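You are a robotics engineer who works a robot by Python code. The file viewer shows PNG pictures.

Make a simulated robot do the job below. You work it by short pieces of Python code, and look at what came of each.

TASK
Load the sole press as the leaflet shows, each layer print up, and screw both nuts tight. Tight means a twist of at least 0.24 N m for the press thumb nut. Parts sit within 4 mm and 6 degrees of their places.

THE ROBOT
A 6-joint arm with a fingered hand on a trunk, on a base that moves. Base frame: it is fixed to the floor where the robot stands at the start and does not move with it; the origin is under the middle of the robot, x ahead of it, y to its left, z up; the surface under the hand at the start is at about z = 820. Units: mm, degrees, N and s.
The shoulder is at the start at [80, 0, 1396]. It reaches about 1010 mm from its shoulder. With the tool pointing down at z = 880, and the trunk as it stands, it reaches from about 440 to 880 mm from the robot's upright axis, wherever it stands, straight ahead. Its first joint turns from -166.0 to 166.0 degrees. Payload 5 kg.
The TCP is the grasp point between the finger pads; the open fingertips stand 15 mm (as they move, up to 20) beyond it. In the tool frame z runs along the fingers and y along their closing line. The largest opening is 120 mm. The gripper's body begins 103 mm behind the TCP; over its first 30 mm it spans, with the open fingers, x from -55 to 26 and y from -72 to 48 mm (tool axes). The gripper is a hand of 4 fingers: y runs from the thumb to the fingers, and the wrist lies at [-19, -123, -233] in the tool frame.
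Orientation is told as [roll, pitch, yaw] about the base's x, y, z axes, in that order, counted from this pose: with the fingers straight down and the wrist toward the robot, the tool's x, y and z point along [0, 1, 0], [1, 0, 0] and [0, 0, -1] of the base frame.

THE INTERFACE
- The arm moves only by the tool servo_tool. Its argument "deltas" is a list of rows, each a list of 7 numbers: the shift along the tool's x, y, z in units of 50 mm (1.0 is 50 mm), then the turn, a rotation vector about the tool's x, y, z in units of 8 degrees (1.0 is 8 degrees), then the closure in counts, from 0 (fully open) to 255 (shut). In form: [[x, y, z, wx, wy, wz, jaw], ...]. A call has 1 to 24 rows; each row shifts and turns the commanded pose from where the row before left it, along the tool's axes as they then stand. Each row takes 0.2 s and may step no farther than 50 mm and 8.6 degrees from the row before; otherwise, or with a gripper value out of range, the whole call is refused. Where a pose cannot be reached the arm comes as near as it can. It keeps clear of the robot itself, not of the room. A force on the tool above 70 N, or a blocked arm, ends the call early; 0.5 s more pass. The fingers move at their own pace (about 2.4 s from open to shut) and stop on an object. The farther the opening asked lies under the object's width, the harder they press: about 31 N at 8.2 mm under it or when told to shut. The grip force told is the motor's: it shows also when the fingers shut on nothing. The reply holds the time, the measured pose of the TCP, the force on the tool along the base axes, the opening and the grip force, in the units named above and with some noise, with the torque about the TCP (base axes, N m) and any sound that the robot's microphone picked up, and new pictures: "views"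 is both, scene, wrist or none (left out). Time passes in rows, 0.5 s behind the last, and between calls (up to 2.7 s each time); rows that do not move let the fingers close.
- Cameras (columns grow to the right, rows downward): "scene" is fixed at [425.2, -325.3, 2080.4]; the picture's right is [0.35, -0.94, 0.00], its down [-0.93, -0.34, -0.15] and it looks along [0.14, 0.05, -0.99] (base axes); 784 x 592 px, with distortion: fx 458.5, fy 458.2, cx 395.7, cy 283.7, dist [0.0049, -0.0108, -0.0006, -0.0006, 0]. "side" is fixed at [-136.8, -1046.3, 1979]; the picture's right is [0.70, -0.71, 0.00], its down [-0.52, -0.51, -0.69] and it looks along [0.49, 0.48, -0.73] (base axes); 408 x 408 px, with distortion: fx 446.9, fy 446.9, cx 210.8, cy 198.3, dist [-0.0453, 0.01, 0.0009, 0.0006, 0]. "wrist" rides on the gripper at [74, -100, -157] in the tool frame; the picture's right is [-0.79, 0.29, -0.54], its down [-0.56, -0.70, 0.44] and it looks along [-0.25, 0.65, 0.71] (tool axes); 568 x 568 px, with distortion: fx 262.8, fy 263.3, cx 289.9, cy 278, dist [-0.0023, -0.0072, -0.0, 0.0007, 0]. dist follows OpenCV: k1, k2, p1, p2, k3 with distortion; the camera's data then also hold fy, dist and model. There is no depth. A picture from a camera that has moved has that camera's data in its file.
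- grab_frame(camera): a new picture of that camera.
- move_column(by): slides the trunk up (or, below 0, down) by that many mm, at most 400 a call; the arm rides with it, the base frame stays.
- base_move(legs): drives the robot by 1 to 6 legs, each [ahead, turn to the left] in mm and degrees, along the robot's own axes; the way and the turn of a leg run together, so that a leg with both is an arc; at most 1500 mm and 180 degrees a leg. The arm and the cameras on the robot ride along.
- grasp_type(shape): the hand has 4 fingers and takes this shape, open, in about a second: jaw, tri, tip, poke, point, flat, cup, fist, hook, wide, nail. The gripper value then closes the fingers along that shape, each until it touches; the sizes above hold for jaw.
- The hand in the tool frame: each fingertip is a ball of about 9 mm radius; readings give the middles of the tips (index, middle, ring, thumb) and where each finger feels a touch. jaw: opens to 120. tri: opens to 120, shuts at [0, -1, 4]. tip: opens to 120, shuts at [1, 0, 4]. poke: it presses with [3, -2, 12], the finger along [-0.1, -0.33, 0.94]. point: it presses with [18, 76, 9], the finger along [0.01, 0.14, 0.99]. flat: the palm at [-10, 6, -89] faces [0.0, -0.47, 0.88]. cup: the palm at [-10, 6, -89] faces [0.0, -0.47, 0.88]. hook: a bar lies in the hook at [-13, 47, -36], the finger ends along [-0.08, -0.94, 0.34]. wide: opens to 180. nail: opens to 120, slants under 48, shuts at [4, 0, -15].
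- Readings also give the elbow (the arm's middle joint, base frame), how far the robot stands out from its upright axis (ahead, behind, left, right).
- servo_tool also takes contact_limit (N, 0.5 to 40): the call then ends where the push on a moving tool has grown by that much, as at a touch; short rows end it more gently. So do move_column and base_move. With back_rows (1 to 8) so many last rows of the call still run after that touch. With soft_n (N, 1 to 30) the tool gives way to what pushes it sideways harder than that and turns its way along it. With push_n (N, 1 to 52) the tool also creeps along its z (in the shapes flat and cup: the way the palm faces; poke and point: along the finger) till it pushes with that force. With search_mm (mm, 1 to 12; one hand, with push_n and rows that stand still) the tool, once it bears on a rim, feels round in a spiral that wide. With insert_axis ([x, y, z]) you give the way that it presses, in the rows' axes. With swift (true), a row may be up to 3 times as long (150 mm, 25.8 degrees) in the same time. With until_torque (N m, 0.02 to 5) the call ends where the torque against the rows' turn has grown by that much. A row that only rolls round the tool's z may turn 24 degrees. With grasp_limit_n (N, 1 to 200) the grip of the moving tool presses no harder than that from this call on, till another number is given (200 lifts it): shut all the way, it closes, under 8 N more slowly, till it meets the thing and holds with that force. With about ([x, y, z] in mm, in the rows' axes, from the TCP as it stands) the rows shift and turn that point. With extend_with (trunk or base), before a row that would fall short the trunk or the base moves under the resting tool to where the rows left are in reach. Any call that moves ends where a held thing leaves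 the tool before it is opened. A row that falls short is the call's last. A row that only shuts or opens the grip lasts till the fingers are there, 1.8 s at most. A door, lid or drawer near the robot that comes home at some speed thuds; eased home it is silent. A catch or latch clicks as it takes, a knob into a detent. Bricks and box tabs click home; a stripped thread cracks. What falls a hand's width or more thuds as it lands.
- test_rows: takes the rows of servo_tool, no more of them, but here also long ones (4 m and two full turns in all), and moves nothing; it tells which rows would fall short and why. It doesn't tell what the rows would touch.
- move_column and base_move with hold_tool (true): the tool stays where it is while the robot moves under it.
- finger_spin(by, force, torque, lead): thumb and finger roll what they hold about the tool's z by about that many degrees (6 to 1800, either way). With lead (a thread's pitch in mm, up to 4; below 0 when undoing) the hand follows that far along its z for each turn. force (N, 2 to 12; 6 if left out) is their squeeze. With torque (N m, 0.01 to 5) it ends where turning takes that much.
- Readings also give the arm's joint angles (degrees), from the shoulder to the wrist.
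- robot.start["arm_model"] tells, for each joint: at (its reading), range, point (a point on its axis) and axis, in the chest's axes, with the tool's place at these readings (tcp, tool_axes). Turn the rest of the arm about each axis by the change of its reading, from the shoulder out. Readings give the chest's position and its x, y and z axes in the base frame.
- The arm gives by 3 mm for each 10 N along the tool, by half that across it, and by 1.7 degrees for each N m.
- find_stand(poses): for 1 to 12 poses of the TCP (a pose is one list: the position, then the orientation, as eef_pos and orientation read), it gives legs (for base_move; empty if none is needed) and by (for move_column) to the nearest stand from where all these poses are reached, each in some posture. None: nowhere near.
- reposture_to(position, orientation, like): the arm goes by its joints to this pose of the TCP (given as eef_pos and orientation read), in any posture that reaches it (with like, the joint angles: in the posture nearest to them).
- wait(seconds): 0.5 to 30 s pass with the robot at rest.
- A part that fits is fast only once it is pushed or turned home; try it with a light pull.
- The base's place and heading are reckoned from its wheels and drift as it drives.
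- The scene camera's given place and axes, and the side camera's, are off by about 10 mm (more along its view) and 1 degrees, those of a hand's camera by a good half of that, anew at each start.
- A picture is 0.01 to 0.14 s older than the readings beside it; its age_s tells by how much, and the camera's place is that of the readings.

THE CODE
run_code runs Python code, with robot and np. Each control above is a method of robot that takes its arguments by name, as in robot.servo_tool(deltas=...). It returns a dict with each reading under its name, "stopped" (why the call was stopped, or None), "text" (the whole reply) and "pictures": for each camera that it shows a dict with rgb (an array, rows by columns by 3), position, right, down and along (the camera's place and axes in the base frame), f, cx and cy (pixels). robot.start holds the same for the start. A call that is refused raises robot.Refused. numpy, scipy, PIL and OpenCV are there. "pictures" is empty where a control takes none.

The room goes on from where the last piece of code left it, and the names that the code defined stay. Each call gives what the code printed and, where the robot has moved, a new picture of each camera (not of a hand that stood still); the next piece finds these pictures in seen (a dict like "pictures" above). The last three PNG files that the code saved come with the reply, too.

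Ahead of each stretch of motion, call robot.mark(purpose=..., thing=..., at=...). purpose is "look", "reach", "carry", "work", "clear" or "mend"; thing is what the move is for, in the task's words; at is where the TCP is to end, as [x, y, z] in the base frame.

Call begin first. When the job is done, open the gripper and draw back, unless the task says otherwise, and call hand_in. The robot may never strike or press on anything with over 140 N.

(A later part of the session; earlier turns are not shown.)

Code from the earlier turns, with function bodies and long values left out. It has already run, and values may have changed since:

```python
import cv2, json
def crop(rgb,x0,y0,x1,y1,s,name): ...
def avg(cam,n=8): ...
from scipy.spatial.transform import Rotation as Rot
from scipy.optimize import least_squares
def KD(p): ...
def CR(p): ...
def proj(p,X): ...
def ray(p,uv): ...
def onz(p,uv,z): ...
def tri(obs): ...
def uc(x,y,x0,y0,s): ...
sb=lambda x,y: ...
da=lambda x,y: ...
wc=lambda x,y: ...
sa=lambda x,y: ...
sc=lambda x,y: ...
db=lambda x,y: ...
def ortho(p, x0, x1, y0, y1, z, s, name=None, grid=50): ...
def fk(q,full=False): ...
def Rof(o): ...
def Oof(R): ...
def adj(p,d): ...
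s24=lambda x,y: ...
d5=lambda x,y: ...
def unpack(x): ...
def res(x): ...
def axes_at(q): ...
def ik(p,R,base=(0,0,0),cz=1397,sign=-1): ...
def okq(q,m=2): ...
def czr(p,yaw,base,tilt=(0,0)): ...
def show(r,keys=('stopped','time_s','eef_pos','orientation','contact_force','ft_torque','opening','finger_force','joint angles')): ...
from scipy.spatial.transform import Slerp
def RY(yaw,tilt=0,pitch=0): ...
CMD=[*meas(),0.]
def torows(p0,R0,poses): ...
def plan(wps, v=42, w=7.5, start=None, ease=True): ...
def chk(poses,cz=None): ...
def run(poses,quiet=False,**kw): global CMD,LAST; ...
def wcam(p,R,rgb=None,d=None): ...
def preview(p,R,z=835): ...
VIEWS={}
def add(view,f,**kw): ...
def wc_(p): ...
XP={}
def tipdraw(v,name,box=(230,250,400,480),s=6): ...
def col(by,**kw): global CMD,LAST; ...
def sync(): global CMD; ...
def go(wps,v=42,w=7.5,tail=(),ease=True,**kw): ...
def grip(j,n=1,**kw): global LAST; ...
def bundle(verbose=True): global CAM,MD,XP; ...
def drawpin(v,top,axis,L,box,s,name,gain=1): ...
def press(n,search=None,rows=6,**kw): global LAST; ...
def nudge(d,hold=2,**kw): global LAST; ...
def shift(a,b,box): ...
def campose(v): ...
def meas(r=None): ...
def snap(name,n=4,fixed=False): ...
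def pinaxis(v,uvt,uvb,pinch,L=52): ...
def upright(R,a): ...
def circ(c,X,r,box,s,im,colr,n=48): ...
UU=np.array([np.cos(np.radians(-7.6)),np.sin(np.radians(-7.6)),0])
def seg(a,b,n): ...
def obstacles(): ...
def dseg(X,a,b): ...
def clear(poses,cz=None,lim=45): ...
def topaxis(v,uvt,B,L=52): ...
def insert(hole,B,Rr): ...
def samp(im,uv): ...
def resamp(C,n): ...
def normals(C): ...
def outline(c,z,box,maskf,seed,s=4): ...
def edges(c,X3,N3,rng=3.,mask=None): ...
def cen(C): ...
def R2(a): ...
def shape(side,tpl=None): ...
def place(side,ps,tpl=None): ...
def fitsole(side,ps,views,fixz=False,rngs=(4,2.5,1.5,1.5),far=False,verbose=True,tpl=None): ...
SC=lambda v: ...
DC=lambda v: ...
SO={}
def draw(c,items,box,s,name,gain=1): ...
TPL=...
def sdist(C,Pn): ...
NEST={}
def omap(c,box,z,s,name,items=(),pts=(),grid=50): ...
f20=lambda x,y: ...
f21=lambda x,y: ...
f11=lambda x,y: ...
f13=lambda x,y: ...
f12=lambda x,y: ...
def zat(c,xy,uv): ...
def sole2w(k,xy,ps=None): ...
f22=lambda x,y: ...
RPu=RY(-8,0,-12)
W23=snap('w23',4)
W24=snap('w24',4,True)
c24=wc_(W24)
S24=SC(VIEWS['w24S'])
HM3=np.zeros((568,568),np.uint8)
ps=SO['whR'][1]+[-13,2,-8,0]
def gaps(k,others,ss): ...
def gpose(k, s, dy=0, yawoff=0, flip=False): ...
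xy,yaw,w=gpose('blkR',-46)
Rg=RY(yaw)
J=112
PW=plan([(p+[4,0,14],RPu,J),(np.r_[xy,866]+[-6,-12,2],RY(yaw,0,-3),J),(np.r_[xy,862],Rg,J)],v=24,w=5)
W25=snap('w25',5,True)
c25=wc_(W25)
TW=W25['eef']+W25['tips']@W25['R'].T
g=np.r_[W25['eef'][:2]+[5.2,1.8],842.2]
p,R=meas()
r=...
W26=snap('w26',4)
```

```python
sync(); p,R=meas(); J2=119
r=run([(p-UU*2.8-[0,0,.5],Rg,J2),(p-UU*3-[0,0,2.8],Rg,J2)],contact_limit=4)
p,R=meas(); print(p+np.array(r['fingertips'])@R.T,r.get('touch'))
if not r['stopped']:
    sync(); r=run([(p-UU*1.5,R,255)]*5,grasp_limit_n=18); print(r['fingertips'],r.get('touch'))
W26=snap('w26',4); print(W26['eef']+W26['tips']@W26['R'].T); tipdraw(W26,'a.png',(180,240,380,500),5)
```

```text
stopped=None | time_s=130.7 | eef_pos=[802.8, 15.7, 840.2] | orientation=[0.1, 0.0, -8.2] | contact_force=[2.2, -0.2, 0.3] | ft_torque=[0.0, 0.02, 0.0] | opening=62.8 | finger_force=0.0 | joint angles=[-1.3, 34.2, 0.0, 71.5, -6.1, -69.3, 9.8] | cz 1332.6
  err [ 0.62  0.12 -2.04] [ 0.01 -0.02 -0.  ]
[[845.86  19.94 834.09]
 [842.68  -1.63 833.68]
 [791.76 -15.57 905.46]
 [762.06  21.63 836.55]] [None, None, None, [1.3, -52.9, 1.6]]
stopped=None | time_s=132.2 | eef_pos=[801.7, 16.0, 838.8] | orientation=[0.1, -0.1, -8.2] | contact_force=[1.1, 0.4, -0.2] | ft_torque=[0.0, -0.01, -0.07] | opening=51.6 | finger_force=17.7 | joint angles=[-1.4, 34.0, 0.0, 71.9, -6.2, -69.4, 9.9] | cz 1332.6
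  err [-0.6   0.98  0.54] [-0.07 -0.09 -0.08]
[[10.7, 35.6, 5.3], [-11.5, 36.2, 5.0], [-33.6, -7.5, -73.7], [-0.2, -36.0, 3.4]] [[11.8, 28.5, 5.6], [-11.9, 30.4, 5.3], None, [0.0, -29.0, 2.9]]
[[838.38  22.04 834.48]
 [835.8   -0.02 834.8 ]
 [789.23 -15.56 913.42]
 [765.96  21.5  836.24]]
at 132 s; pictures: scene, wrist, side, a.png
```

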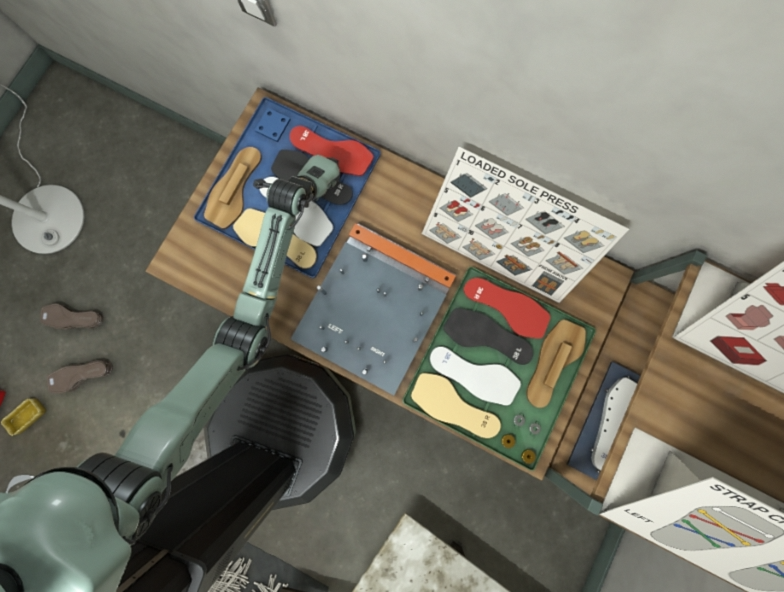

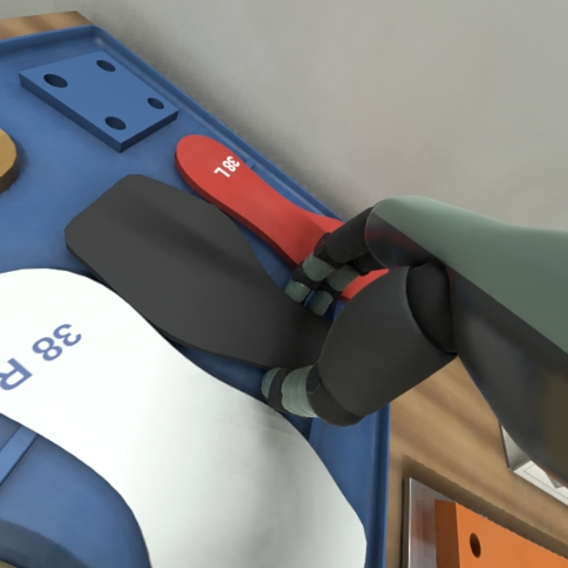

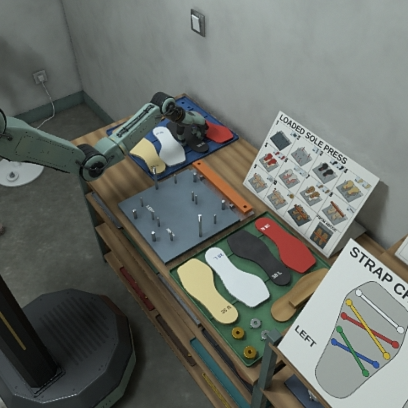

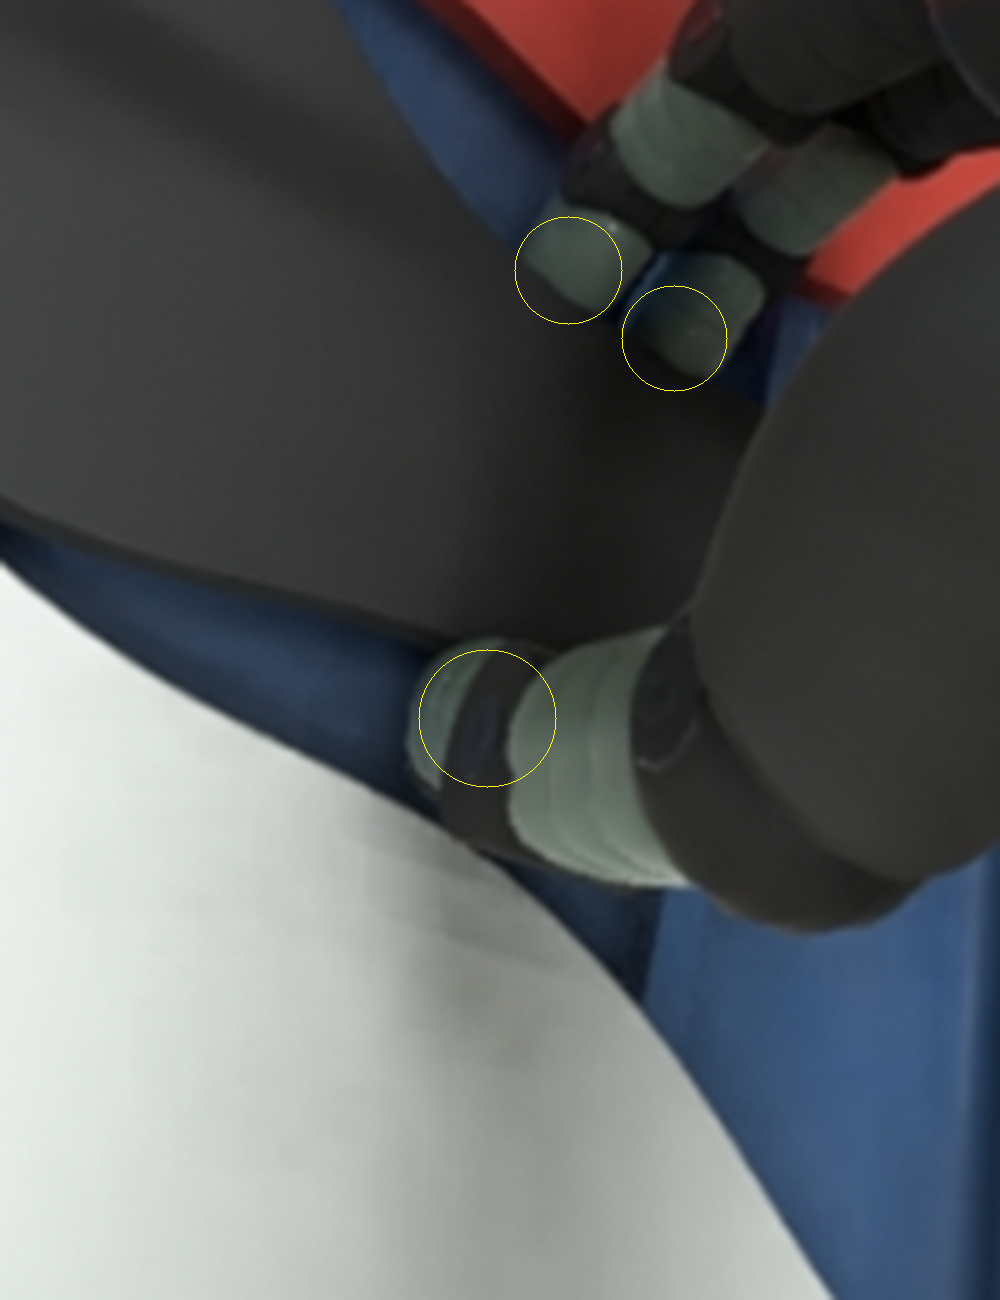

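```python
robot.mark(purpose='carry',thing='black layer 38 R',at=[460.,-282.,857.])
r=col(118); print(r['fingertips'],r.get('touch'))
def hm(tips):
    m=np.zeros((568,568),np.uint8); cv2.fillPoly(m,[np.array([[568,224],[410,190],[365,203],[300,248],[280,290],[300,312],[322,322],[312,362],[258,362],[255,400],[300,425],[360,432],[455,360],[490,425],[568,495]])],1); return m
HM4=hm(0)
def pts6(side,x,tpl=None):
    C=shape(side,tpl); R=Rot.from_euler('xyz',x[3:],degrees=True).as_matrix(); return np.c_[C,np.zeros(len(C))]@R.T+x[:3],np.c_[normals(C),np.zeros(len(C))]@R.T
def fit6(side,x,views,sd=(5,5,1.5,3,3,5),rngs=(6,4,2.5,1.5,1.5),far=False,prior=None,verbose=True):
    x=np.array(x,float); x0=x.copy() if prior is None else np.array(prior,float)
    for rng in rngs:
        X3,N3=pts6(side,x); E=[]
        for c,mask in views:
            e,n,ok=edges(c,X3,N3,rng*(1 if c['f']<300 else .6)+.3,mask)
            if far: ok&=np.sum((c['position']-X3)*N3,1)<.12*np.linalg.norm(c['position']-X3,axis=1)
            E.append((e,n,ok))
        def f(y):
            X,_=pts6(side,y); return np.concatenate([np.sum((proj(c,X)-e)*n,1)[ok] for (c,_),(e,n,ok) in zip(views,E)]+[(y-x0)/sd*.7])
        s=least_squares(f,x,loss='cauchy',f_scale=.5); x=s.x
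    if verbose: print(x,'n',[int(o.sum()) for _,_,o in E],'med',np.median(abs(s.fun)).round(2))
    return x
def x2T(x): T=np.eye(4); T[:3,:3]=Rot.from_euler('xyz',x[3:],degrees=True).as_matrix(); T[:3,3]=x[:3]; return T
def T2x(T,near=None):
    x=np.r_[T[:3,3],Rot.from_matrix(T[:3,:3]).as_euler('xyz',degrees=True)]; return x
def TT(p,R): T=np.eye(4); T[:3,:3]=R; T[:3,3]=p; return T
def TV(v): return TT(v['eef'],v['R'])
SO['blkR']=('R',fitsole('R',SO['blkR'][1]+[2,0,0,0],[(wc_(W26),HM4)],rngs=(4,2,1.5),far=True,fixz=True))
ps=SO['blkR'][1]; HT0=np.linalg.inv(TV(W26))@x2T([ps[0],ps[1],ps[3],0,0,ps[2]]); print(T2x(HT0))
W27=snap('w27',6,True)
x=fit6('R',T2x(TV(W27)@HT0),[(wc_(W27),HM4)],far=False,rngs=(10,7,4,2.5,1.5)); HT=np.linalg.inv(TV(W27))@x2T(x); print(T2x(HT))
draw(wc_(W27),[pts6('R',x)[0]],(20,130,380,440),3.6,'a.png',1.5)
```

```text
stopped=None | time_s=134.2 | eef_pos=[802.3, 17.3, 955.9] | orientation=[0.3, 0.4, -8.4] | contact_force=[-0.5, -0.4, -1.9] | ft_torque=[-0.09, 0.04, 0.04] | opening=51.6 | finger_force=18.0 | joint angles=[-1.3, 34.2, 0.0, 71.5, -5.9, -69.5, 9.8] | cz 1451.6
  err [-0.67 -0.12 -0.67]
[[10.7, 35.6, 5.3], [-12.0, 35.5, 3.9], [-32.4, -5.9, -77.6], [-0.5, -36.4, 2.7]] [[12.1, 29.1, 4.7], [-12.1, 28.8, 4.0], None, [-0.1, -29.2, 3.2]]
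[811.68  59.61  81.4  839.94] n [56] med 0.3
[  44.06    3.8    -0.25 -179.88    0.04    0.37]
[811.09  58.65 952.94  -1.71   3.87  81.91] n [91] med 0.18
[ 44.11   3.35   3.65 177.85  -4.01  -0.06]
at 134 s; pictures: scene, wrist, side, a.png
```

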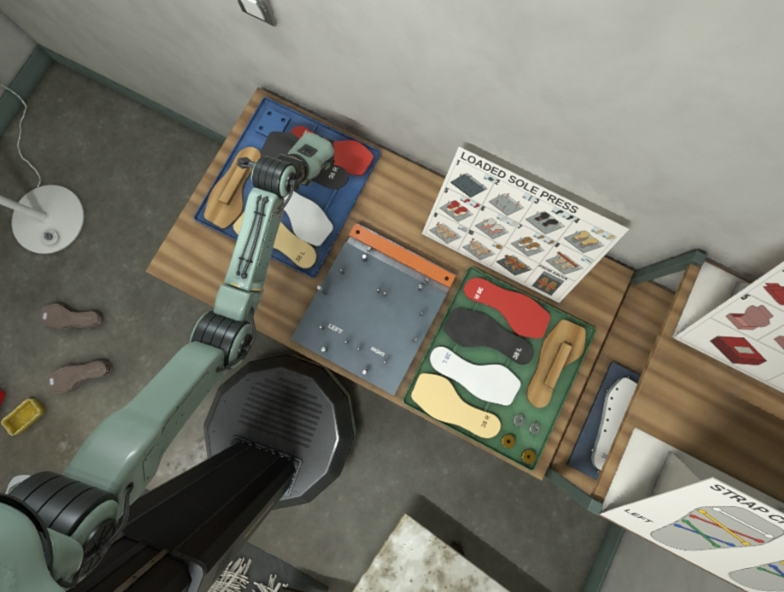

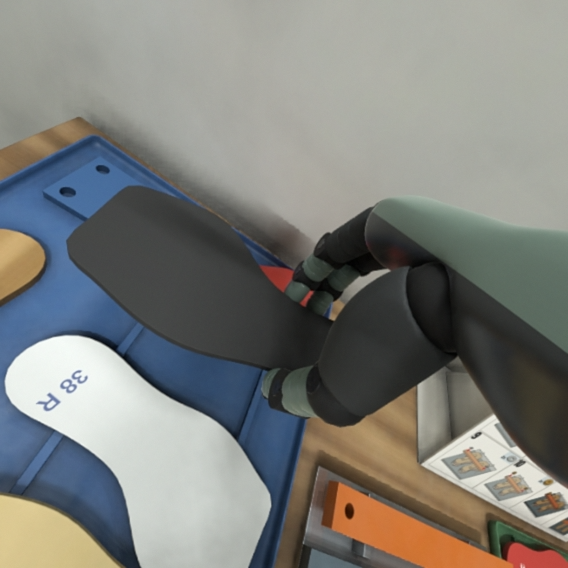

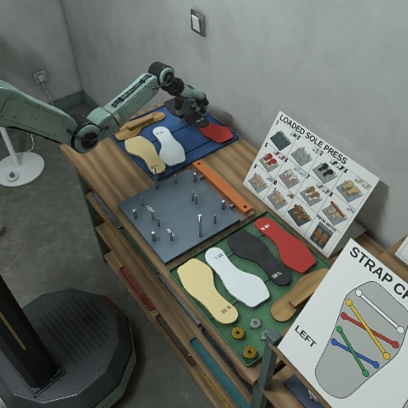

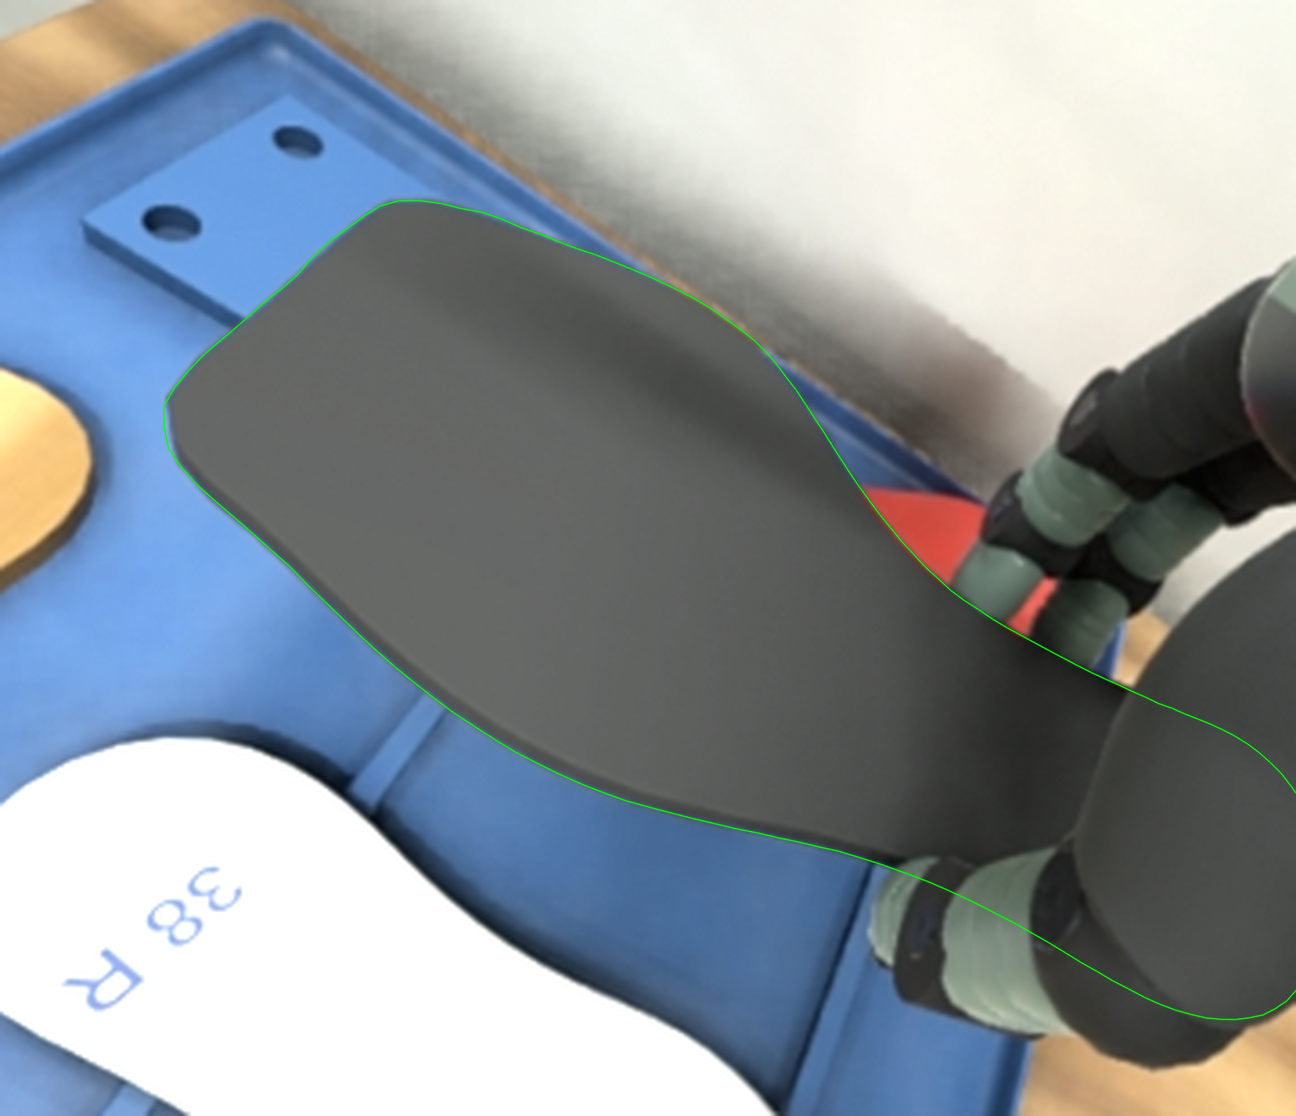

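```python
def sil(side,x,c,t):
    X,N=pts6(side,x); up=Rot.from_euler('xyz',x[3:],degrees=True).as_matrix()[:,2]
    v=c['position']-X; near=np.sum(v*N,1)/np.linalg.norm(v,axis=1)>0
    return near,up
def fit6(side,x,views,t=0,sd=(5,5,2,3,4,5),rngs=(6,4,2.5,1.5,1.5),prior=None,verbose=True):
    x=np.array(x,float); x0=x.copy() if prior is None else np.array(prior,float)
    def P6(y,near):
        X,N=pts6(side,y); return X-t*near[:,None]*Rot.from_euler('xyz',y[3:],degrees=True).as_matrix()[:,2],N
    for rng in rngs:
        E=[]
        for c,mask in views:
            near,_=sil(side,x,c,t); X3,N3=P6(x,near); e,n,ok=edges(c,X3,N3,rng*(1 if c['f']<300 else .6)+.3,mask)
            if t: ok&=(near==np.roll(near,1))&(near==np.roll(near,-1))
            E.append((e,n,ok,near))
        def f(y): return np.concatenate([np.sum((proj(c,P6(y,near)[0])-e)*n,1)[ok] for (c,_),(e,n,ok,near) in zip(views,E)]+[(y-x0)/sd*.7])
        s=least_squares(f,x,loss='cauchy',f_scale=.5); x=s.x
    if verbose: print(x,'n',[int(o[2].sum()) for o in E],'med',np.median(abs(s.fun)).round(2))
    return x
x=fit6('R',x,[(wc_(W27),HM4)],t=6,rngs=(4,2.5,1.5,1.5),prior=T2x(TV(W27)@HT0)+[0,0,-2,0,3,0]); HT=np.linalg.inv(TV(W27))@x2T(x); print(T2x(HT))
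def target(side,ztop,HT,d=(0,0,0),pitch=0):
    n=NEST[side]+d; T=x2T([n[0],n[1],ztop,0,pitch,n[2]])@np.linalg.inv(HT); return T[:3,3],T[:3,:3]
pt,Rt=target('R',905,HT); print(pt,Oof(Rt))
sync(); p0,R0=CMD[:2]
def mid(Ra,Rb,f): return Slerp([0,1],Rot.from_matrix([Ra,Rb]))(f).as_matrix()
PW=plan([([720,-70,978],mid(R0,Rt,.25),255),([540,-235,975],mid(R0,Rt,.8),255),(pt+[4,3,42],Rt,255),(pt,Rt,255)],v=36,w=7); chk(PW); clear(PW+[(pt-[0,0,48],Rt,255)])
def soleclear(PW,side,HT,t=6):
    O=obstacles(); best={}
    for i,(p,R,j) in enumerate(PW):
        Ti=np.linalg.inv(TT(p,R)@HT)
        for k in ('studL','studR','pins','leaf'):
            X=O[k][0]@Ti[:3,:3].T+Ti[:3,3]; m=(abs(X[:,2])<70)&(abs(X[:,0])<220)&(abs(X[:,1])<130)
            if m.any():
                X=X[m]; d=np.hypot(np.maximum(sdist(shape(side),X)-O[k][1],0),np.maximum(np.maximum(X[:,2],-X[:,2]-t),0)).min()
                if d<best.get(k,(1e9,))[0]: best[k]=(round(d),i)
    print('sole clearance',best)
soleclear(PW,'R',HT)
```

```text
[812.93  58.59 951.82  -0.43   3.42  82.15] n [89] med 0.17
[ 44.32   5.18   4.76 179.13  -3.57  -0.31]
[ 460.96 -281.52  907.07] [  3.56   0.89 -99.54]
16 rows; q min [  -0.    4.    0.   76.  -35. -103.   12.] max [ 24.  32.   0. 113.  -7. -72.  68.]
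clearance {('palm2', 'studR'): (44, 16)}
sole clearance {'studL': (78, 7), 'studR': (38, 14), 'leaf': (134, 10), 'pins': (15, 15)}
at 134 s; pictures: none, as the robot has not moved
```

```python
r=run(PW); print(r['fingertips'],r.get('touch'))
W28=snap('w28',8,True); c28=wc_(W28)
x=fit6('R',T2x(TV(W28)@HT),[(c28,HM4)],t=6,rngs=(6,4,2.5,1.5,1.5)); print(T2x(np.linalg.inv(TV(W28))@x2T(x)),NEST['R'])
def pinpts(z=None): return [np.r_[XP[k][:2],(883 if k[0]=='h' else 884.2)] for k in ['hLT','hLH','gLo','gLi','gHLo','gHLi','hRT','hRH','gRo','gRi','gHRo','gHRi']]+[XP['studL'],XP['studR']]
def dpins(c,items,box,s,name,gain=1):
    a=np.linspace(0,6.283,24); draw(c,list(items)+[X+(5.3 if i in(0,1,6,7,12,13) else 3)*np.c_[np.cos(a),np.sin(a),0*a] for i,X in enumerate(pinpts()) if (X-c['position'])@c['along']>60],box,s,name,gain)
dpins(c28,[pts6('R',x)[0]],(0,100,568,568),2.4,'a.png',1.3)
dpins(SC(VIEWS['w28S']),[pts6('R',x)[0]],(310,250,460,400),8,'b.png',1.3); dpins(DC(VIEWS['w28D']),[pts6('R',x)[0]],(125,160,255,270),9,'c.png',1.5)
```

```text
stopped=None | time_s=137.8 | eef_pos=[461.6, -280.7, 907.4] | orientation=[3.3, 0.8, -99.2] | contact_force=[-0.2, -0.1, -1.2] | ft_torque=[0.07, 0.07, 0.0] | opening=51.6 | finger_force=18.1 | joint angles=[23.1, 4.6, 0.0, 107.6, -34.5, -97.6, 68.0] | cz 1451.1
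  err [1.22 0.07 0.51] [-0.07  0.24  0.43]
[[10.7, 35.6, 5.3], [-12.0, 35.5, 3.9], [-32.9, -5.2, -76.6], [-0.5, -36.4, 2.7]] [[11.7, 29.3, 5.0], [-11.5, 29.5, 3.8], None, [-0.8, -30.2, 2.5]]
[ 505.61 -293.6   903.53   -0.01    2.57   -8.84] n [87] med 0.13
[ 44.5    5.18   6.58 179.23  -5.91  -0.23] [ 504.01 -293.98   -9.23]
at 138 s; pictures: scene, wrist, side, a.png, b.png, c.png
```

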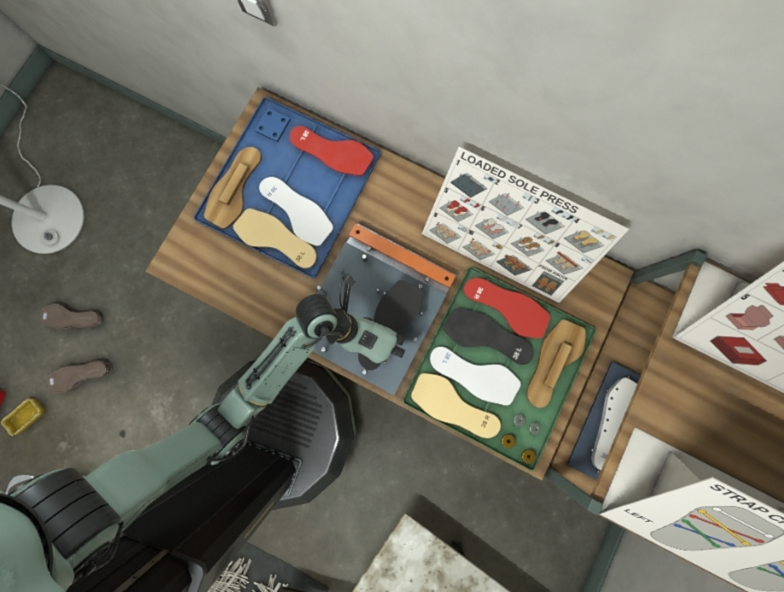

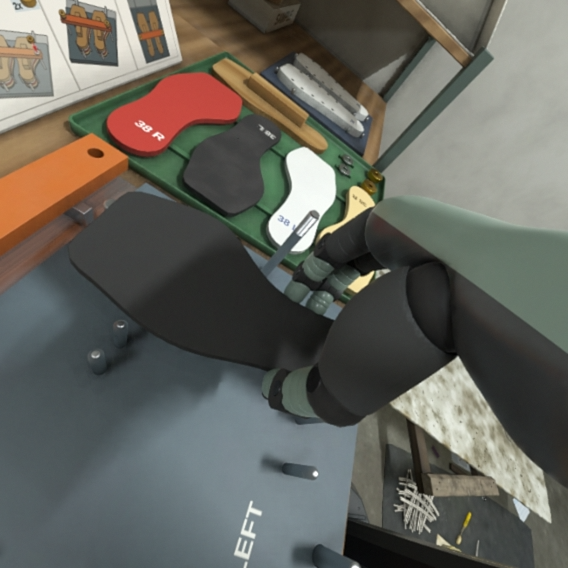

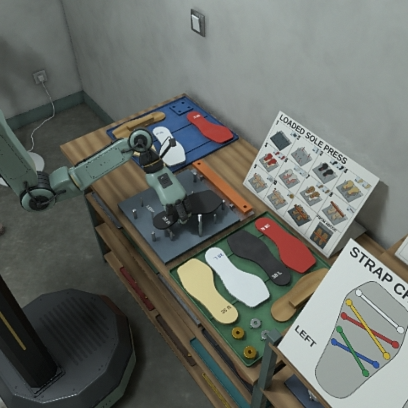

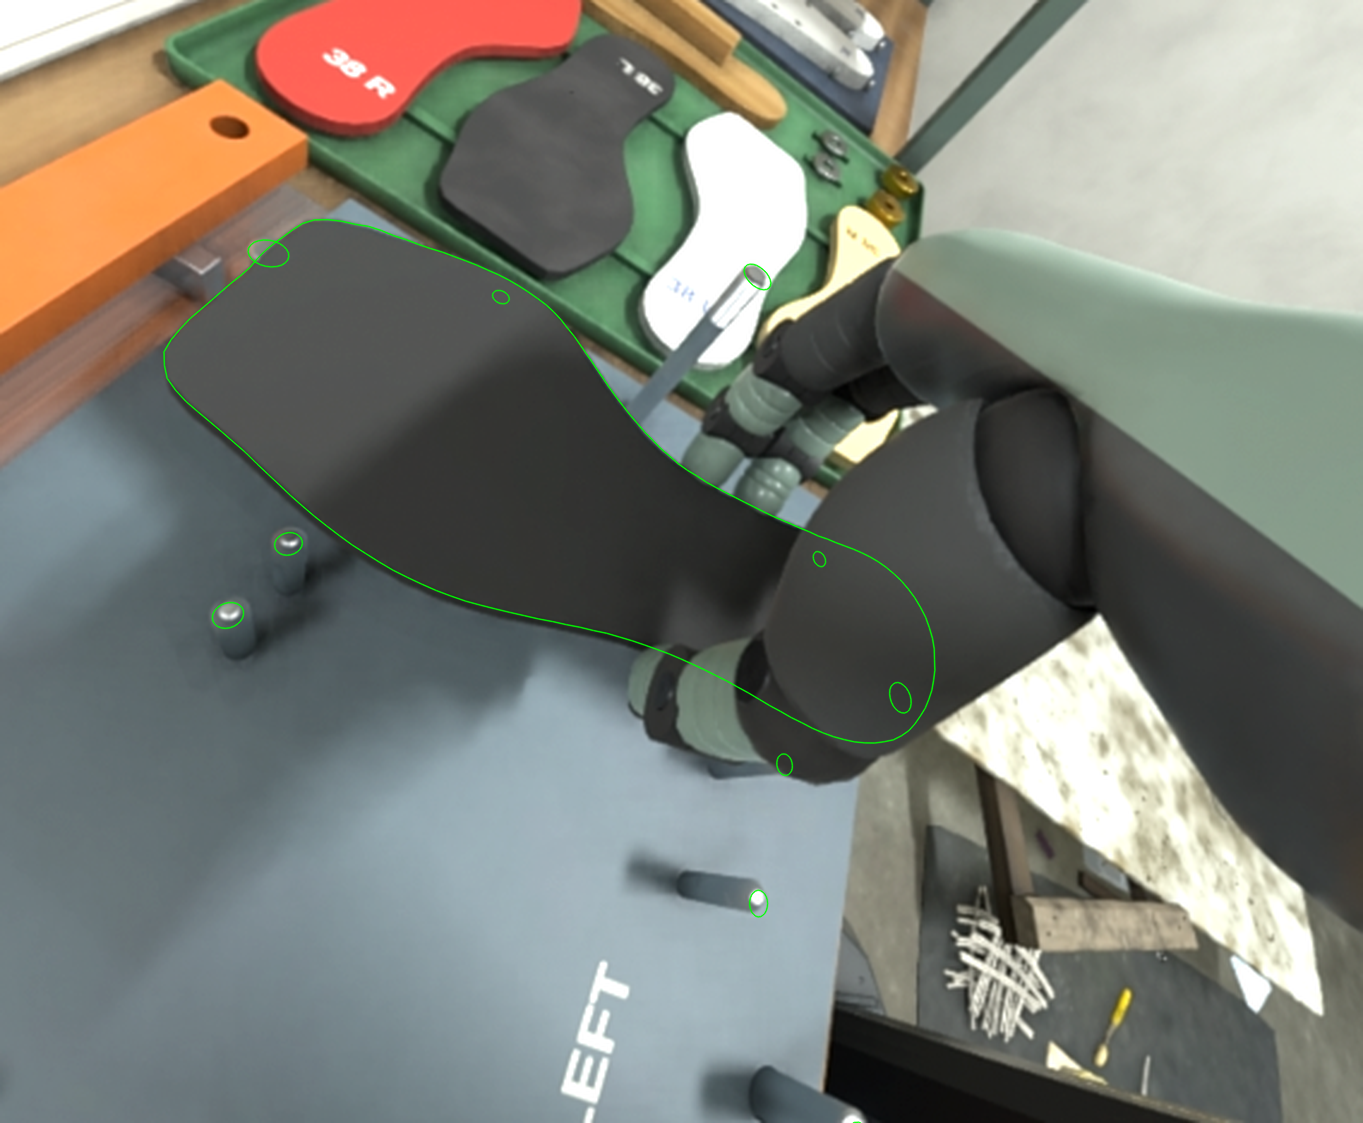

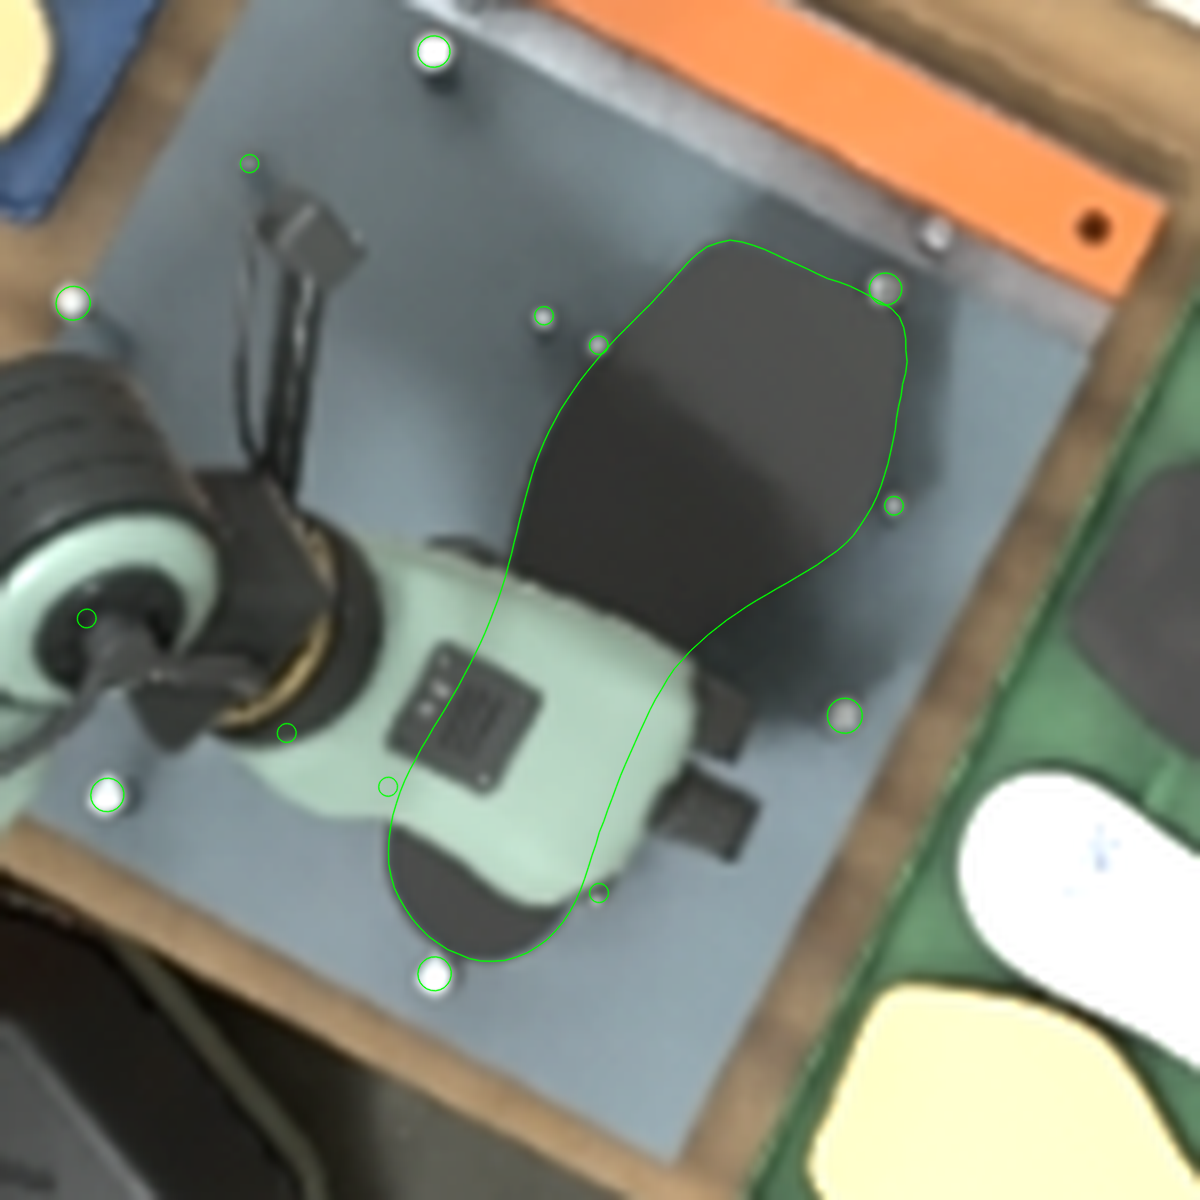

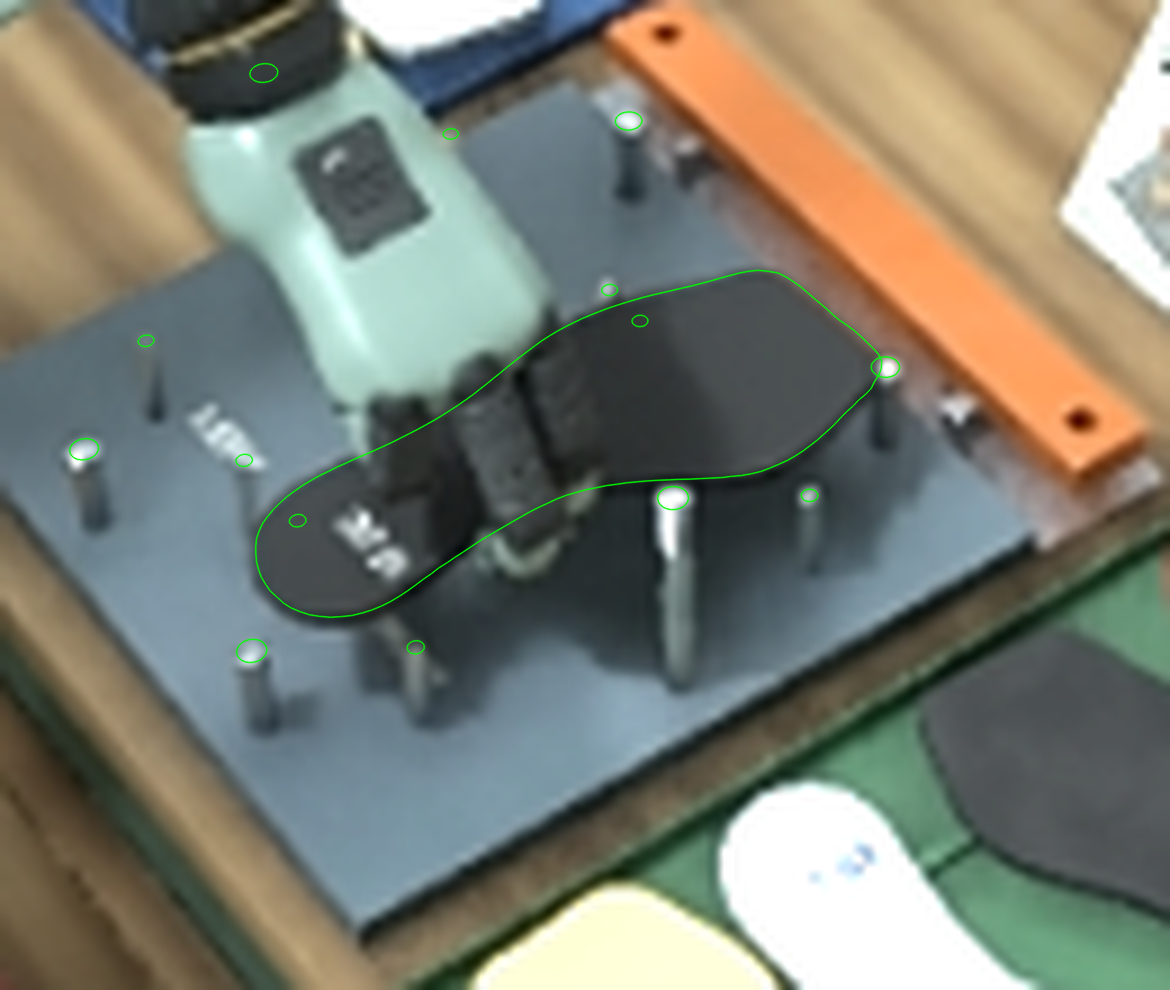

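```python
HT=np.linalg.inv(TV(W28))@x2T(x)
def inhand(side,t,HT,name,fixed=False,mask=None,rngs=(5,3,2,1.5)):
    v=snap(name,6,fixed); x=fit6(side,T2x(TV(v)@HT),[(wc_(v),HM4 if mask is None else mask)],t=t,rngs=rngs); H=np.linalg.inv(TV(v))@x2T(x)
    print('  off nest',x[[0,1,5]]-NEST[side],'in hand',T2x(H)); return v,x,H
p1,R1=target('R',897,HT,pitch=.5); p2,R2_=target('R',880,HT,pitch=.5)
r=go([(p1,R1,255),(p2,R2_,255)],v=5,w=1.5,ease=False,contact_limit=3)
W29,x,HT=inhand('R',6,HT,'w29',True)
dpins(wc_(W29),[pts6('R',x)[0]],(20,130,380,440),3.4,'a.png',1.3); dpins(SC(VIEWS['w29S']),[pts6('R',x)[0]],(340,270,440,385),9,'b.png',1.3)
```

```text
stopped=None | time_s=139.5 | eef_pos=[460.2, -282.1, 882.8] | orientation=[5.6, 1.0, -99.6] | contact_force=[0.2, -0.6, -1.0] | ft_torque=[0.04, 0.08, 0.01] | opening=51.6 | finger_force=17.8 | joint angles=[23.8, 2.4, 0.0, 105.7, -33.5, -92.4, 71.5] | cz 1451.1
  err [-1.79 -1.21  0.55] [ 0.02 -0.23 -0.04]
[ 501.97 -295.39  880.26   -0.2     0.12   -9.08] n [76] med 0.1
  off nest [-2.05 -1.42  0.15] in hand [ 44.23   5.41   7.02 178.98  -5.76  -0.43]
at 140 s; pictures: scene, wrist, side, a.png, b.png
```

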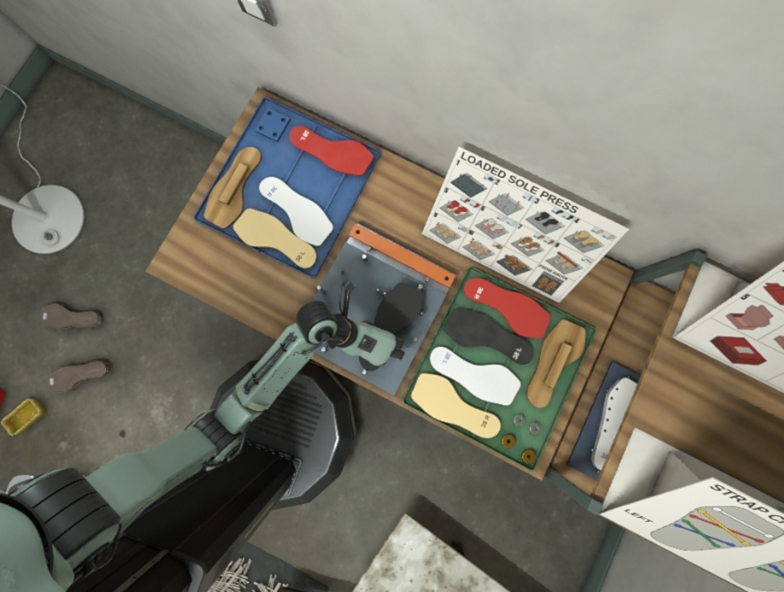

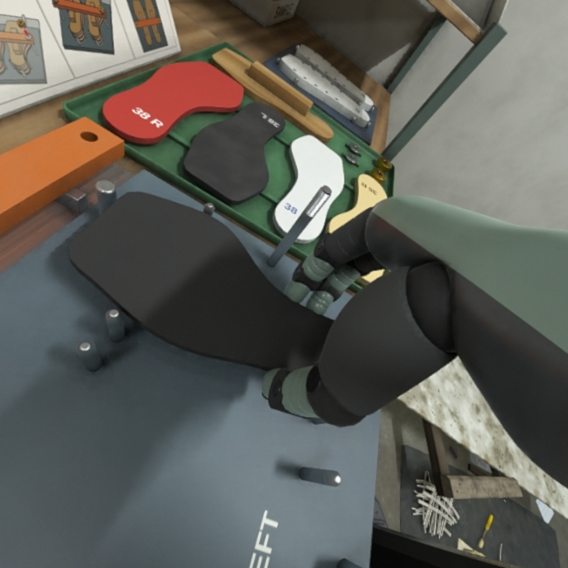

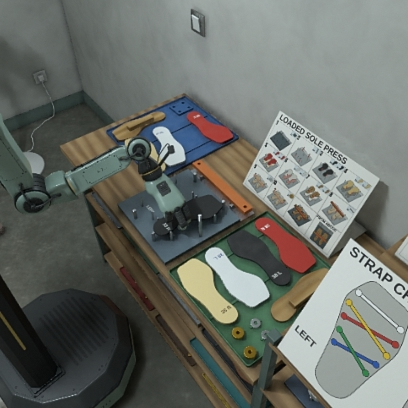

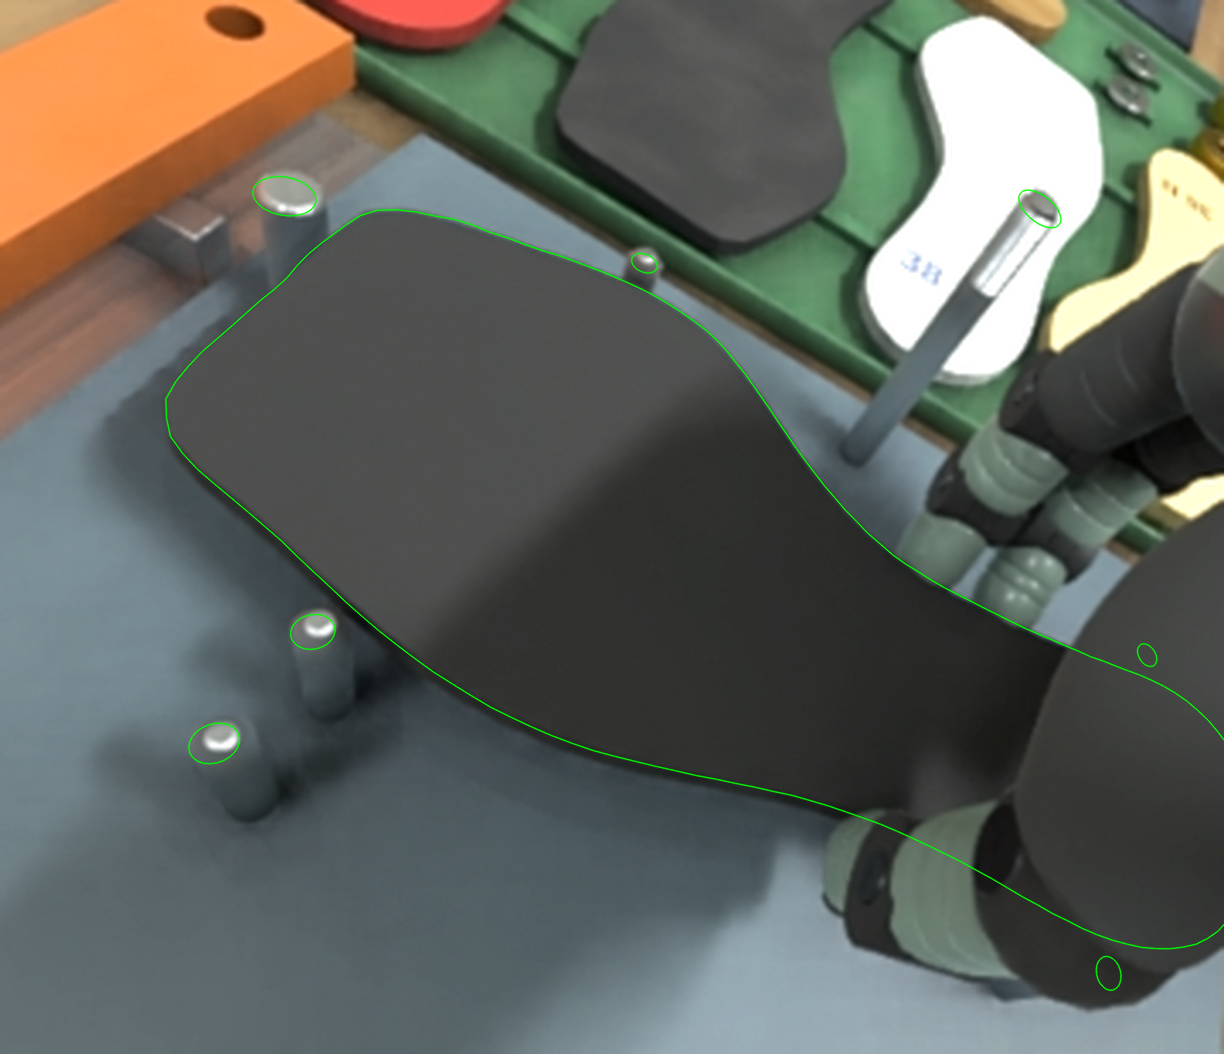

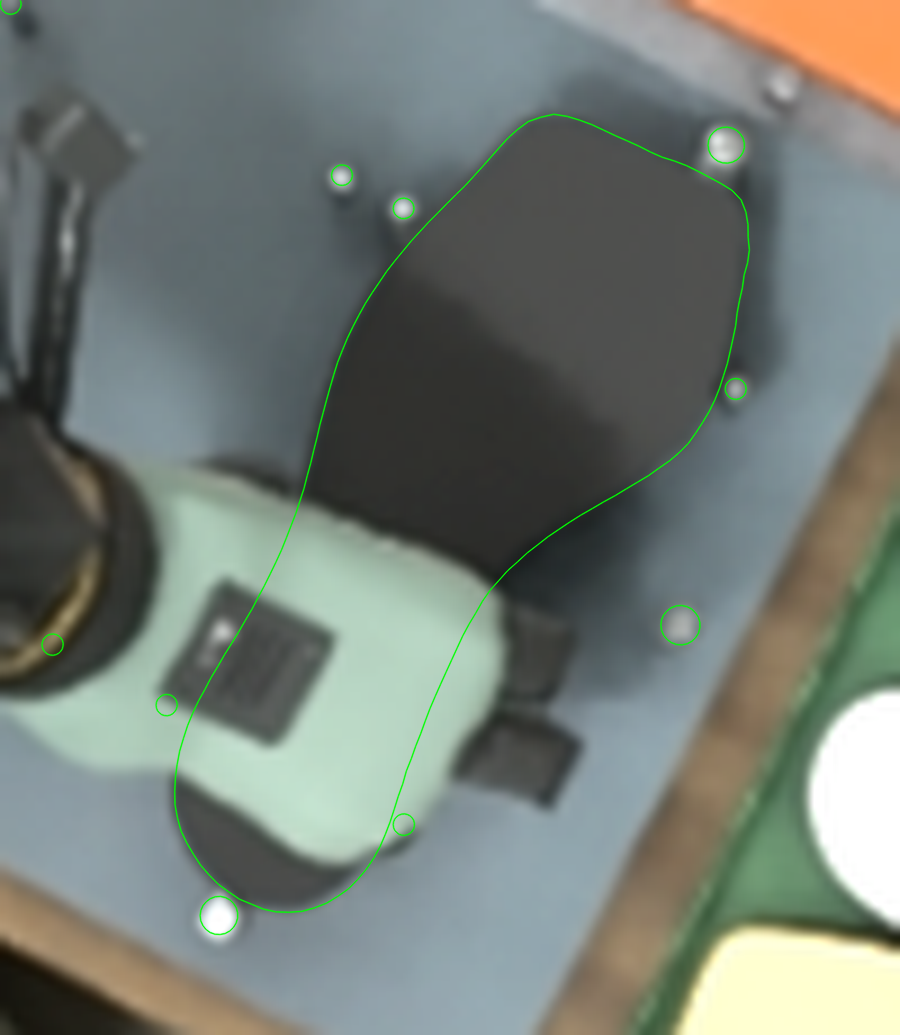

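```python
p,R=meas()
r=go([(p+[.7,.5,-28],R,255)],v=4.5,ease=False,contact_limit=3.5); print(r.get('touch'))
p,R=meas(); print(T2x(TT(p,R)@HT))
if p[2]<861:
    robot.mark(purpose='clear',thing='black layer 38 R',at=list(map(float,p+[0,0,60])))
    r=grip(106); print(r.get('sound'),r['text'][-200:])
W30=snap('w30',5,True)
```

```text
stopped=stopped in row 7: the force on the tool changed by as much as was asked; the commanded pose now lies on the row's line, as far along as the tool got | time_s=141.7 | eef_pos=[460.9, -281.0, 858.9] | orientation=[5.6, 0.9, -99.6] | contact_force=[0.4, 0.7, -0.2] | ft_torque=[-0.03, 0.1, 0.01] | opening=51.6 | finger_force=17.9 | joint angles=[23.6, 2.0, 0.0, 102.1, -33.6, -89.1, 73.8] | cz 1451.0
  err [1.27 1.32 3.67] [ 0.03  0.17 -0.02]
[[12.2, 29.0, 5.1], [-12.6, 30.5, 6.2], None, [-0.4, -28.8, 2.7]]
[ 503.93 -293.59  855.8    -0.2     0.29   -9.1 ]
stopped=None | time_s=143.3 | eef_pos=[459.5, -282.4, 860.0] | orientation=[5.8, 0.9, -99.6] | contact_force=[0.1, -0.1, 2.2] | ft_torque=[-0.09, 0.03, -0.04] | opening=72.9 | finger_force=0.0 | joint angles=[23.6, 1.8, 0.0, 102.3, -33.6, -89.0, 73.9] | cz 1451.0
  tips [[11.4, 44.2, 4.2], [-11.7, 48.6, 4.1], [-33.3, -8.3, -65.8], [0.3, -45.2, 2.7]] {'touch': [None, [-16.9, 48.6, 15.4], None, None]}
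None  110.0]
robot x, y, heading: [0.6, 0.3, 0.2]
stands out: [552.0, 296.0, 338.0, 366.0]
chest position: [-1.4, -1.1, 1451.0]
chest axes: [[1.0, 0.0, 0.0001], [0.0, 1.0, -0.0001], [-0.0001, 0.0001, 1.0]]
at 143 s; pictures: scene, wrist, side
```

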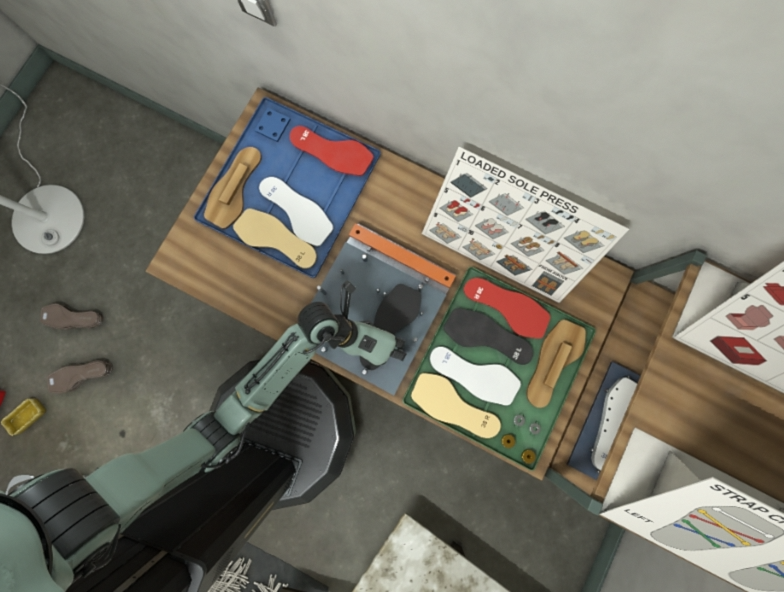

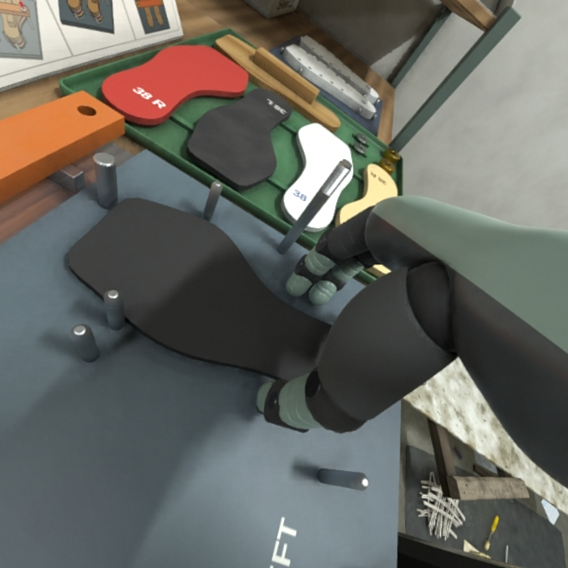

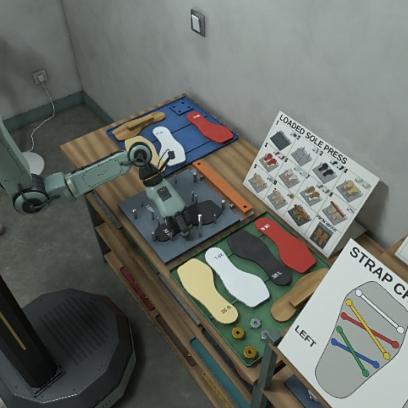

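```python
x=fit6('R',[*NEST['R'][:2],849,0,0,NEST['R'][2]],[(wc_(W30),HM3),(SC(VIEWS['w30S']),None),(DC(VIEWS['w30D']),None)],t=6,rngs=(3,2,1.5)); print(x[[0,1,5]]-NEST['R'])
crop(W28['rgb'],290,120,400,230,10,'a.png'); crop(W30['rgb'],60,20,420,260,4,'b.png'); crop(W28['rgb'],60,30,420,270,4,'c.png')
```

```text
[ 503.38 -293.11  850.37    0.     -0.53   -8.87] n [95, 114, 142] med 0.24
[-0.63  0.87  0.36]
at 143 s; pictures: a.png, b.png, c.png
```

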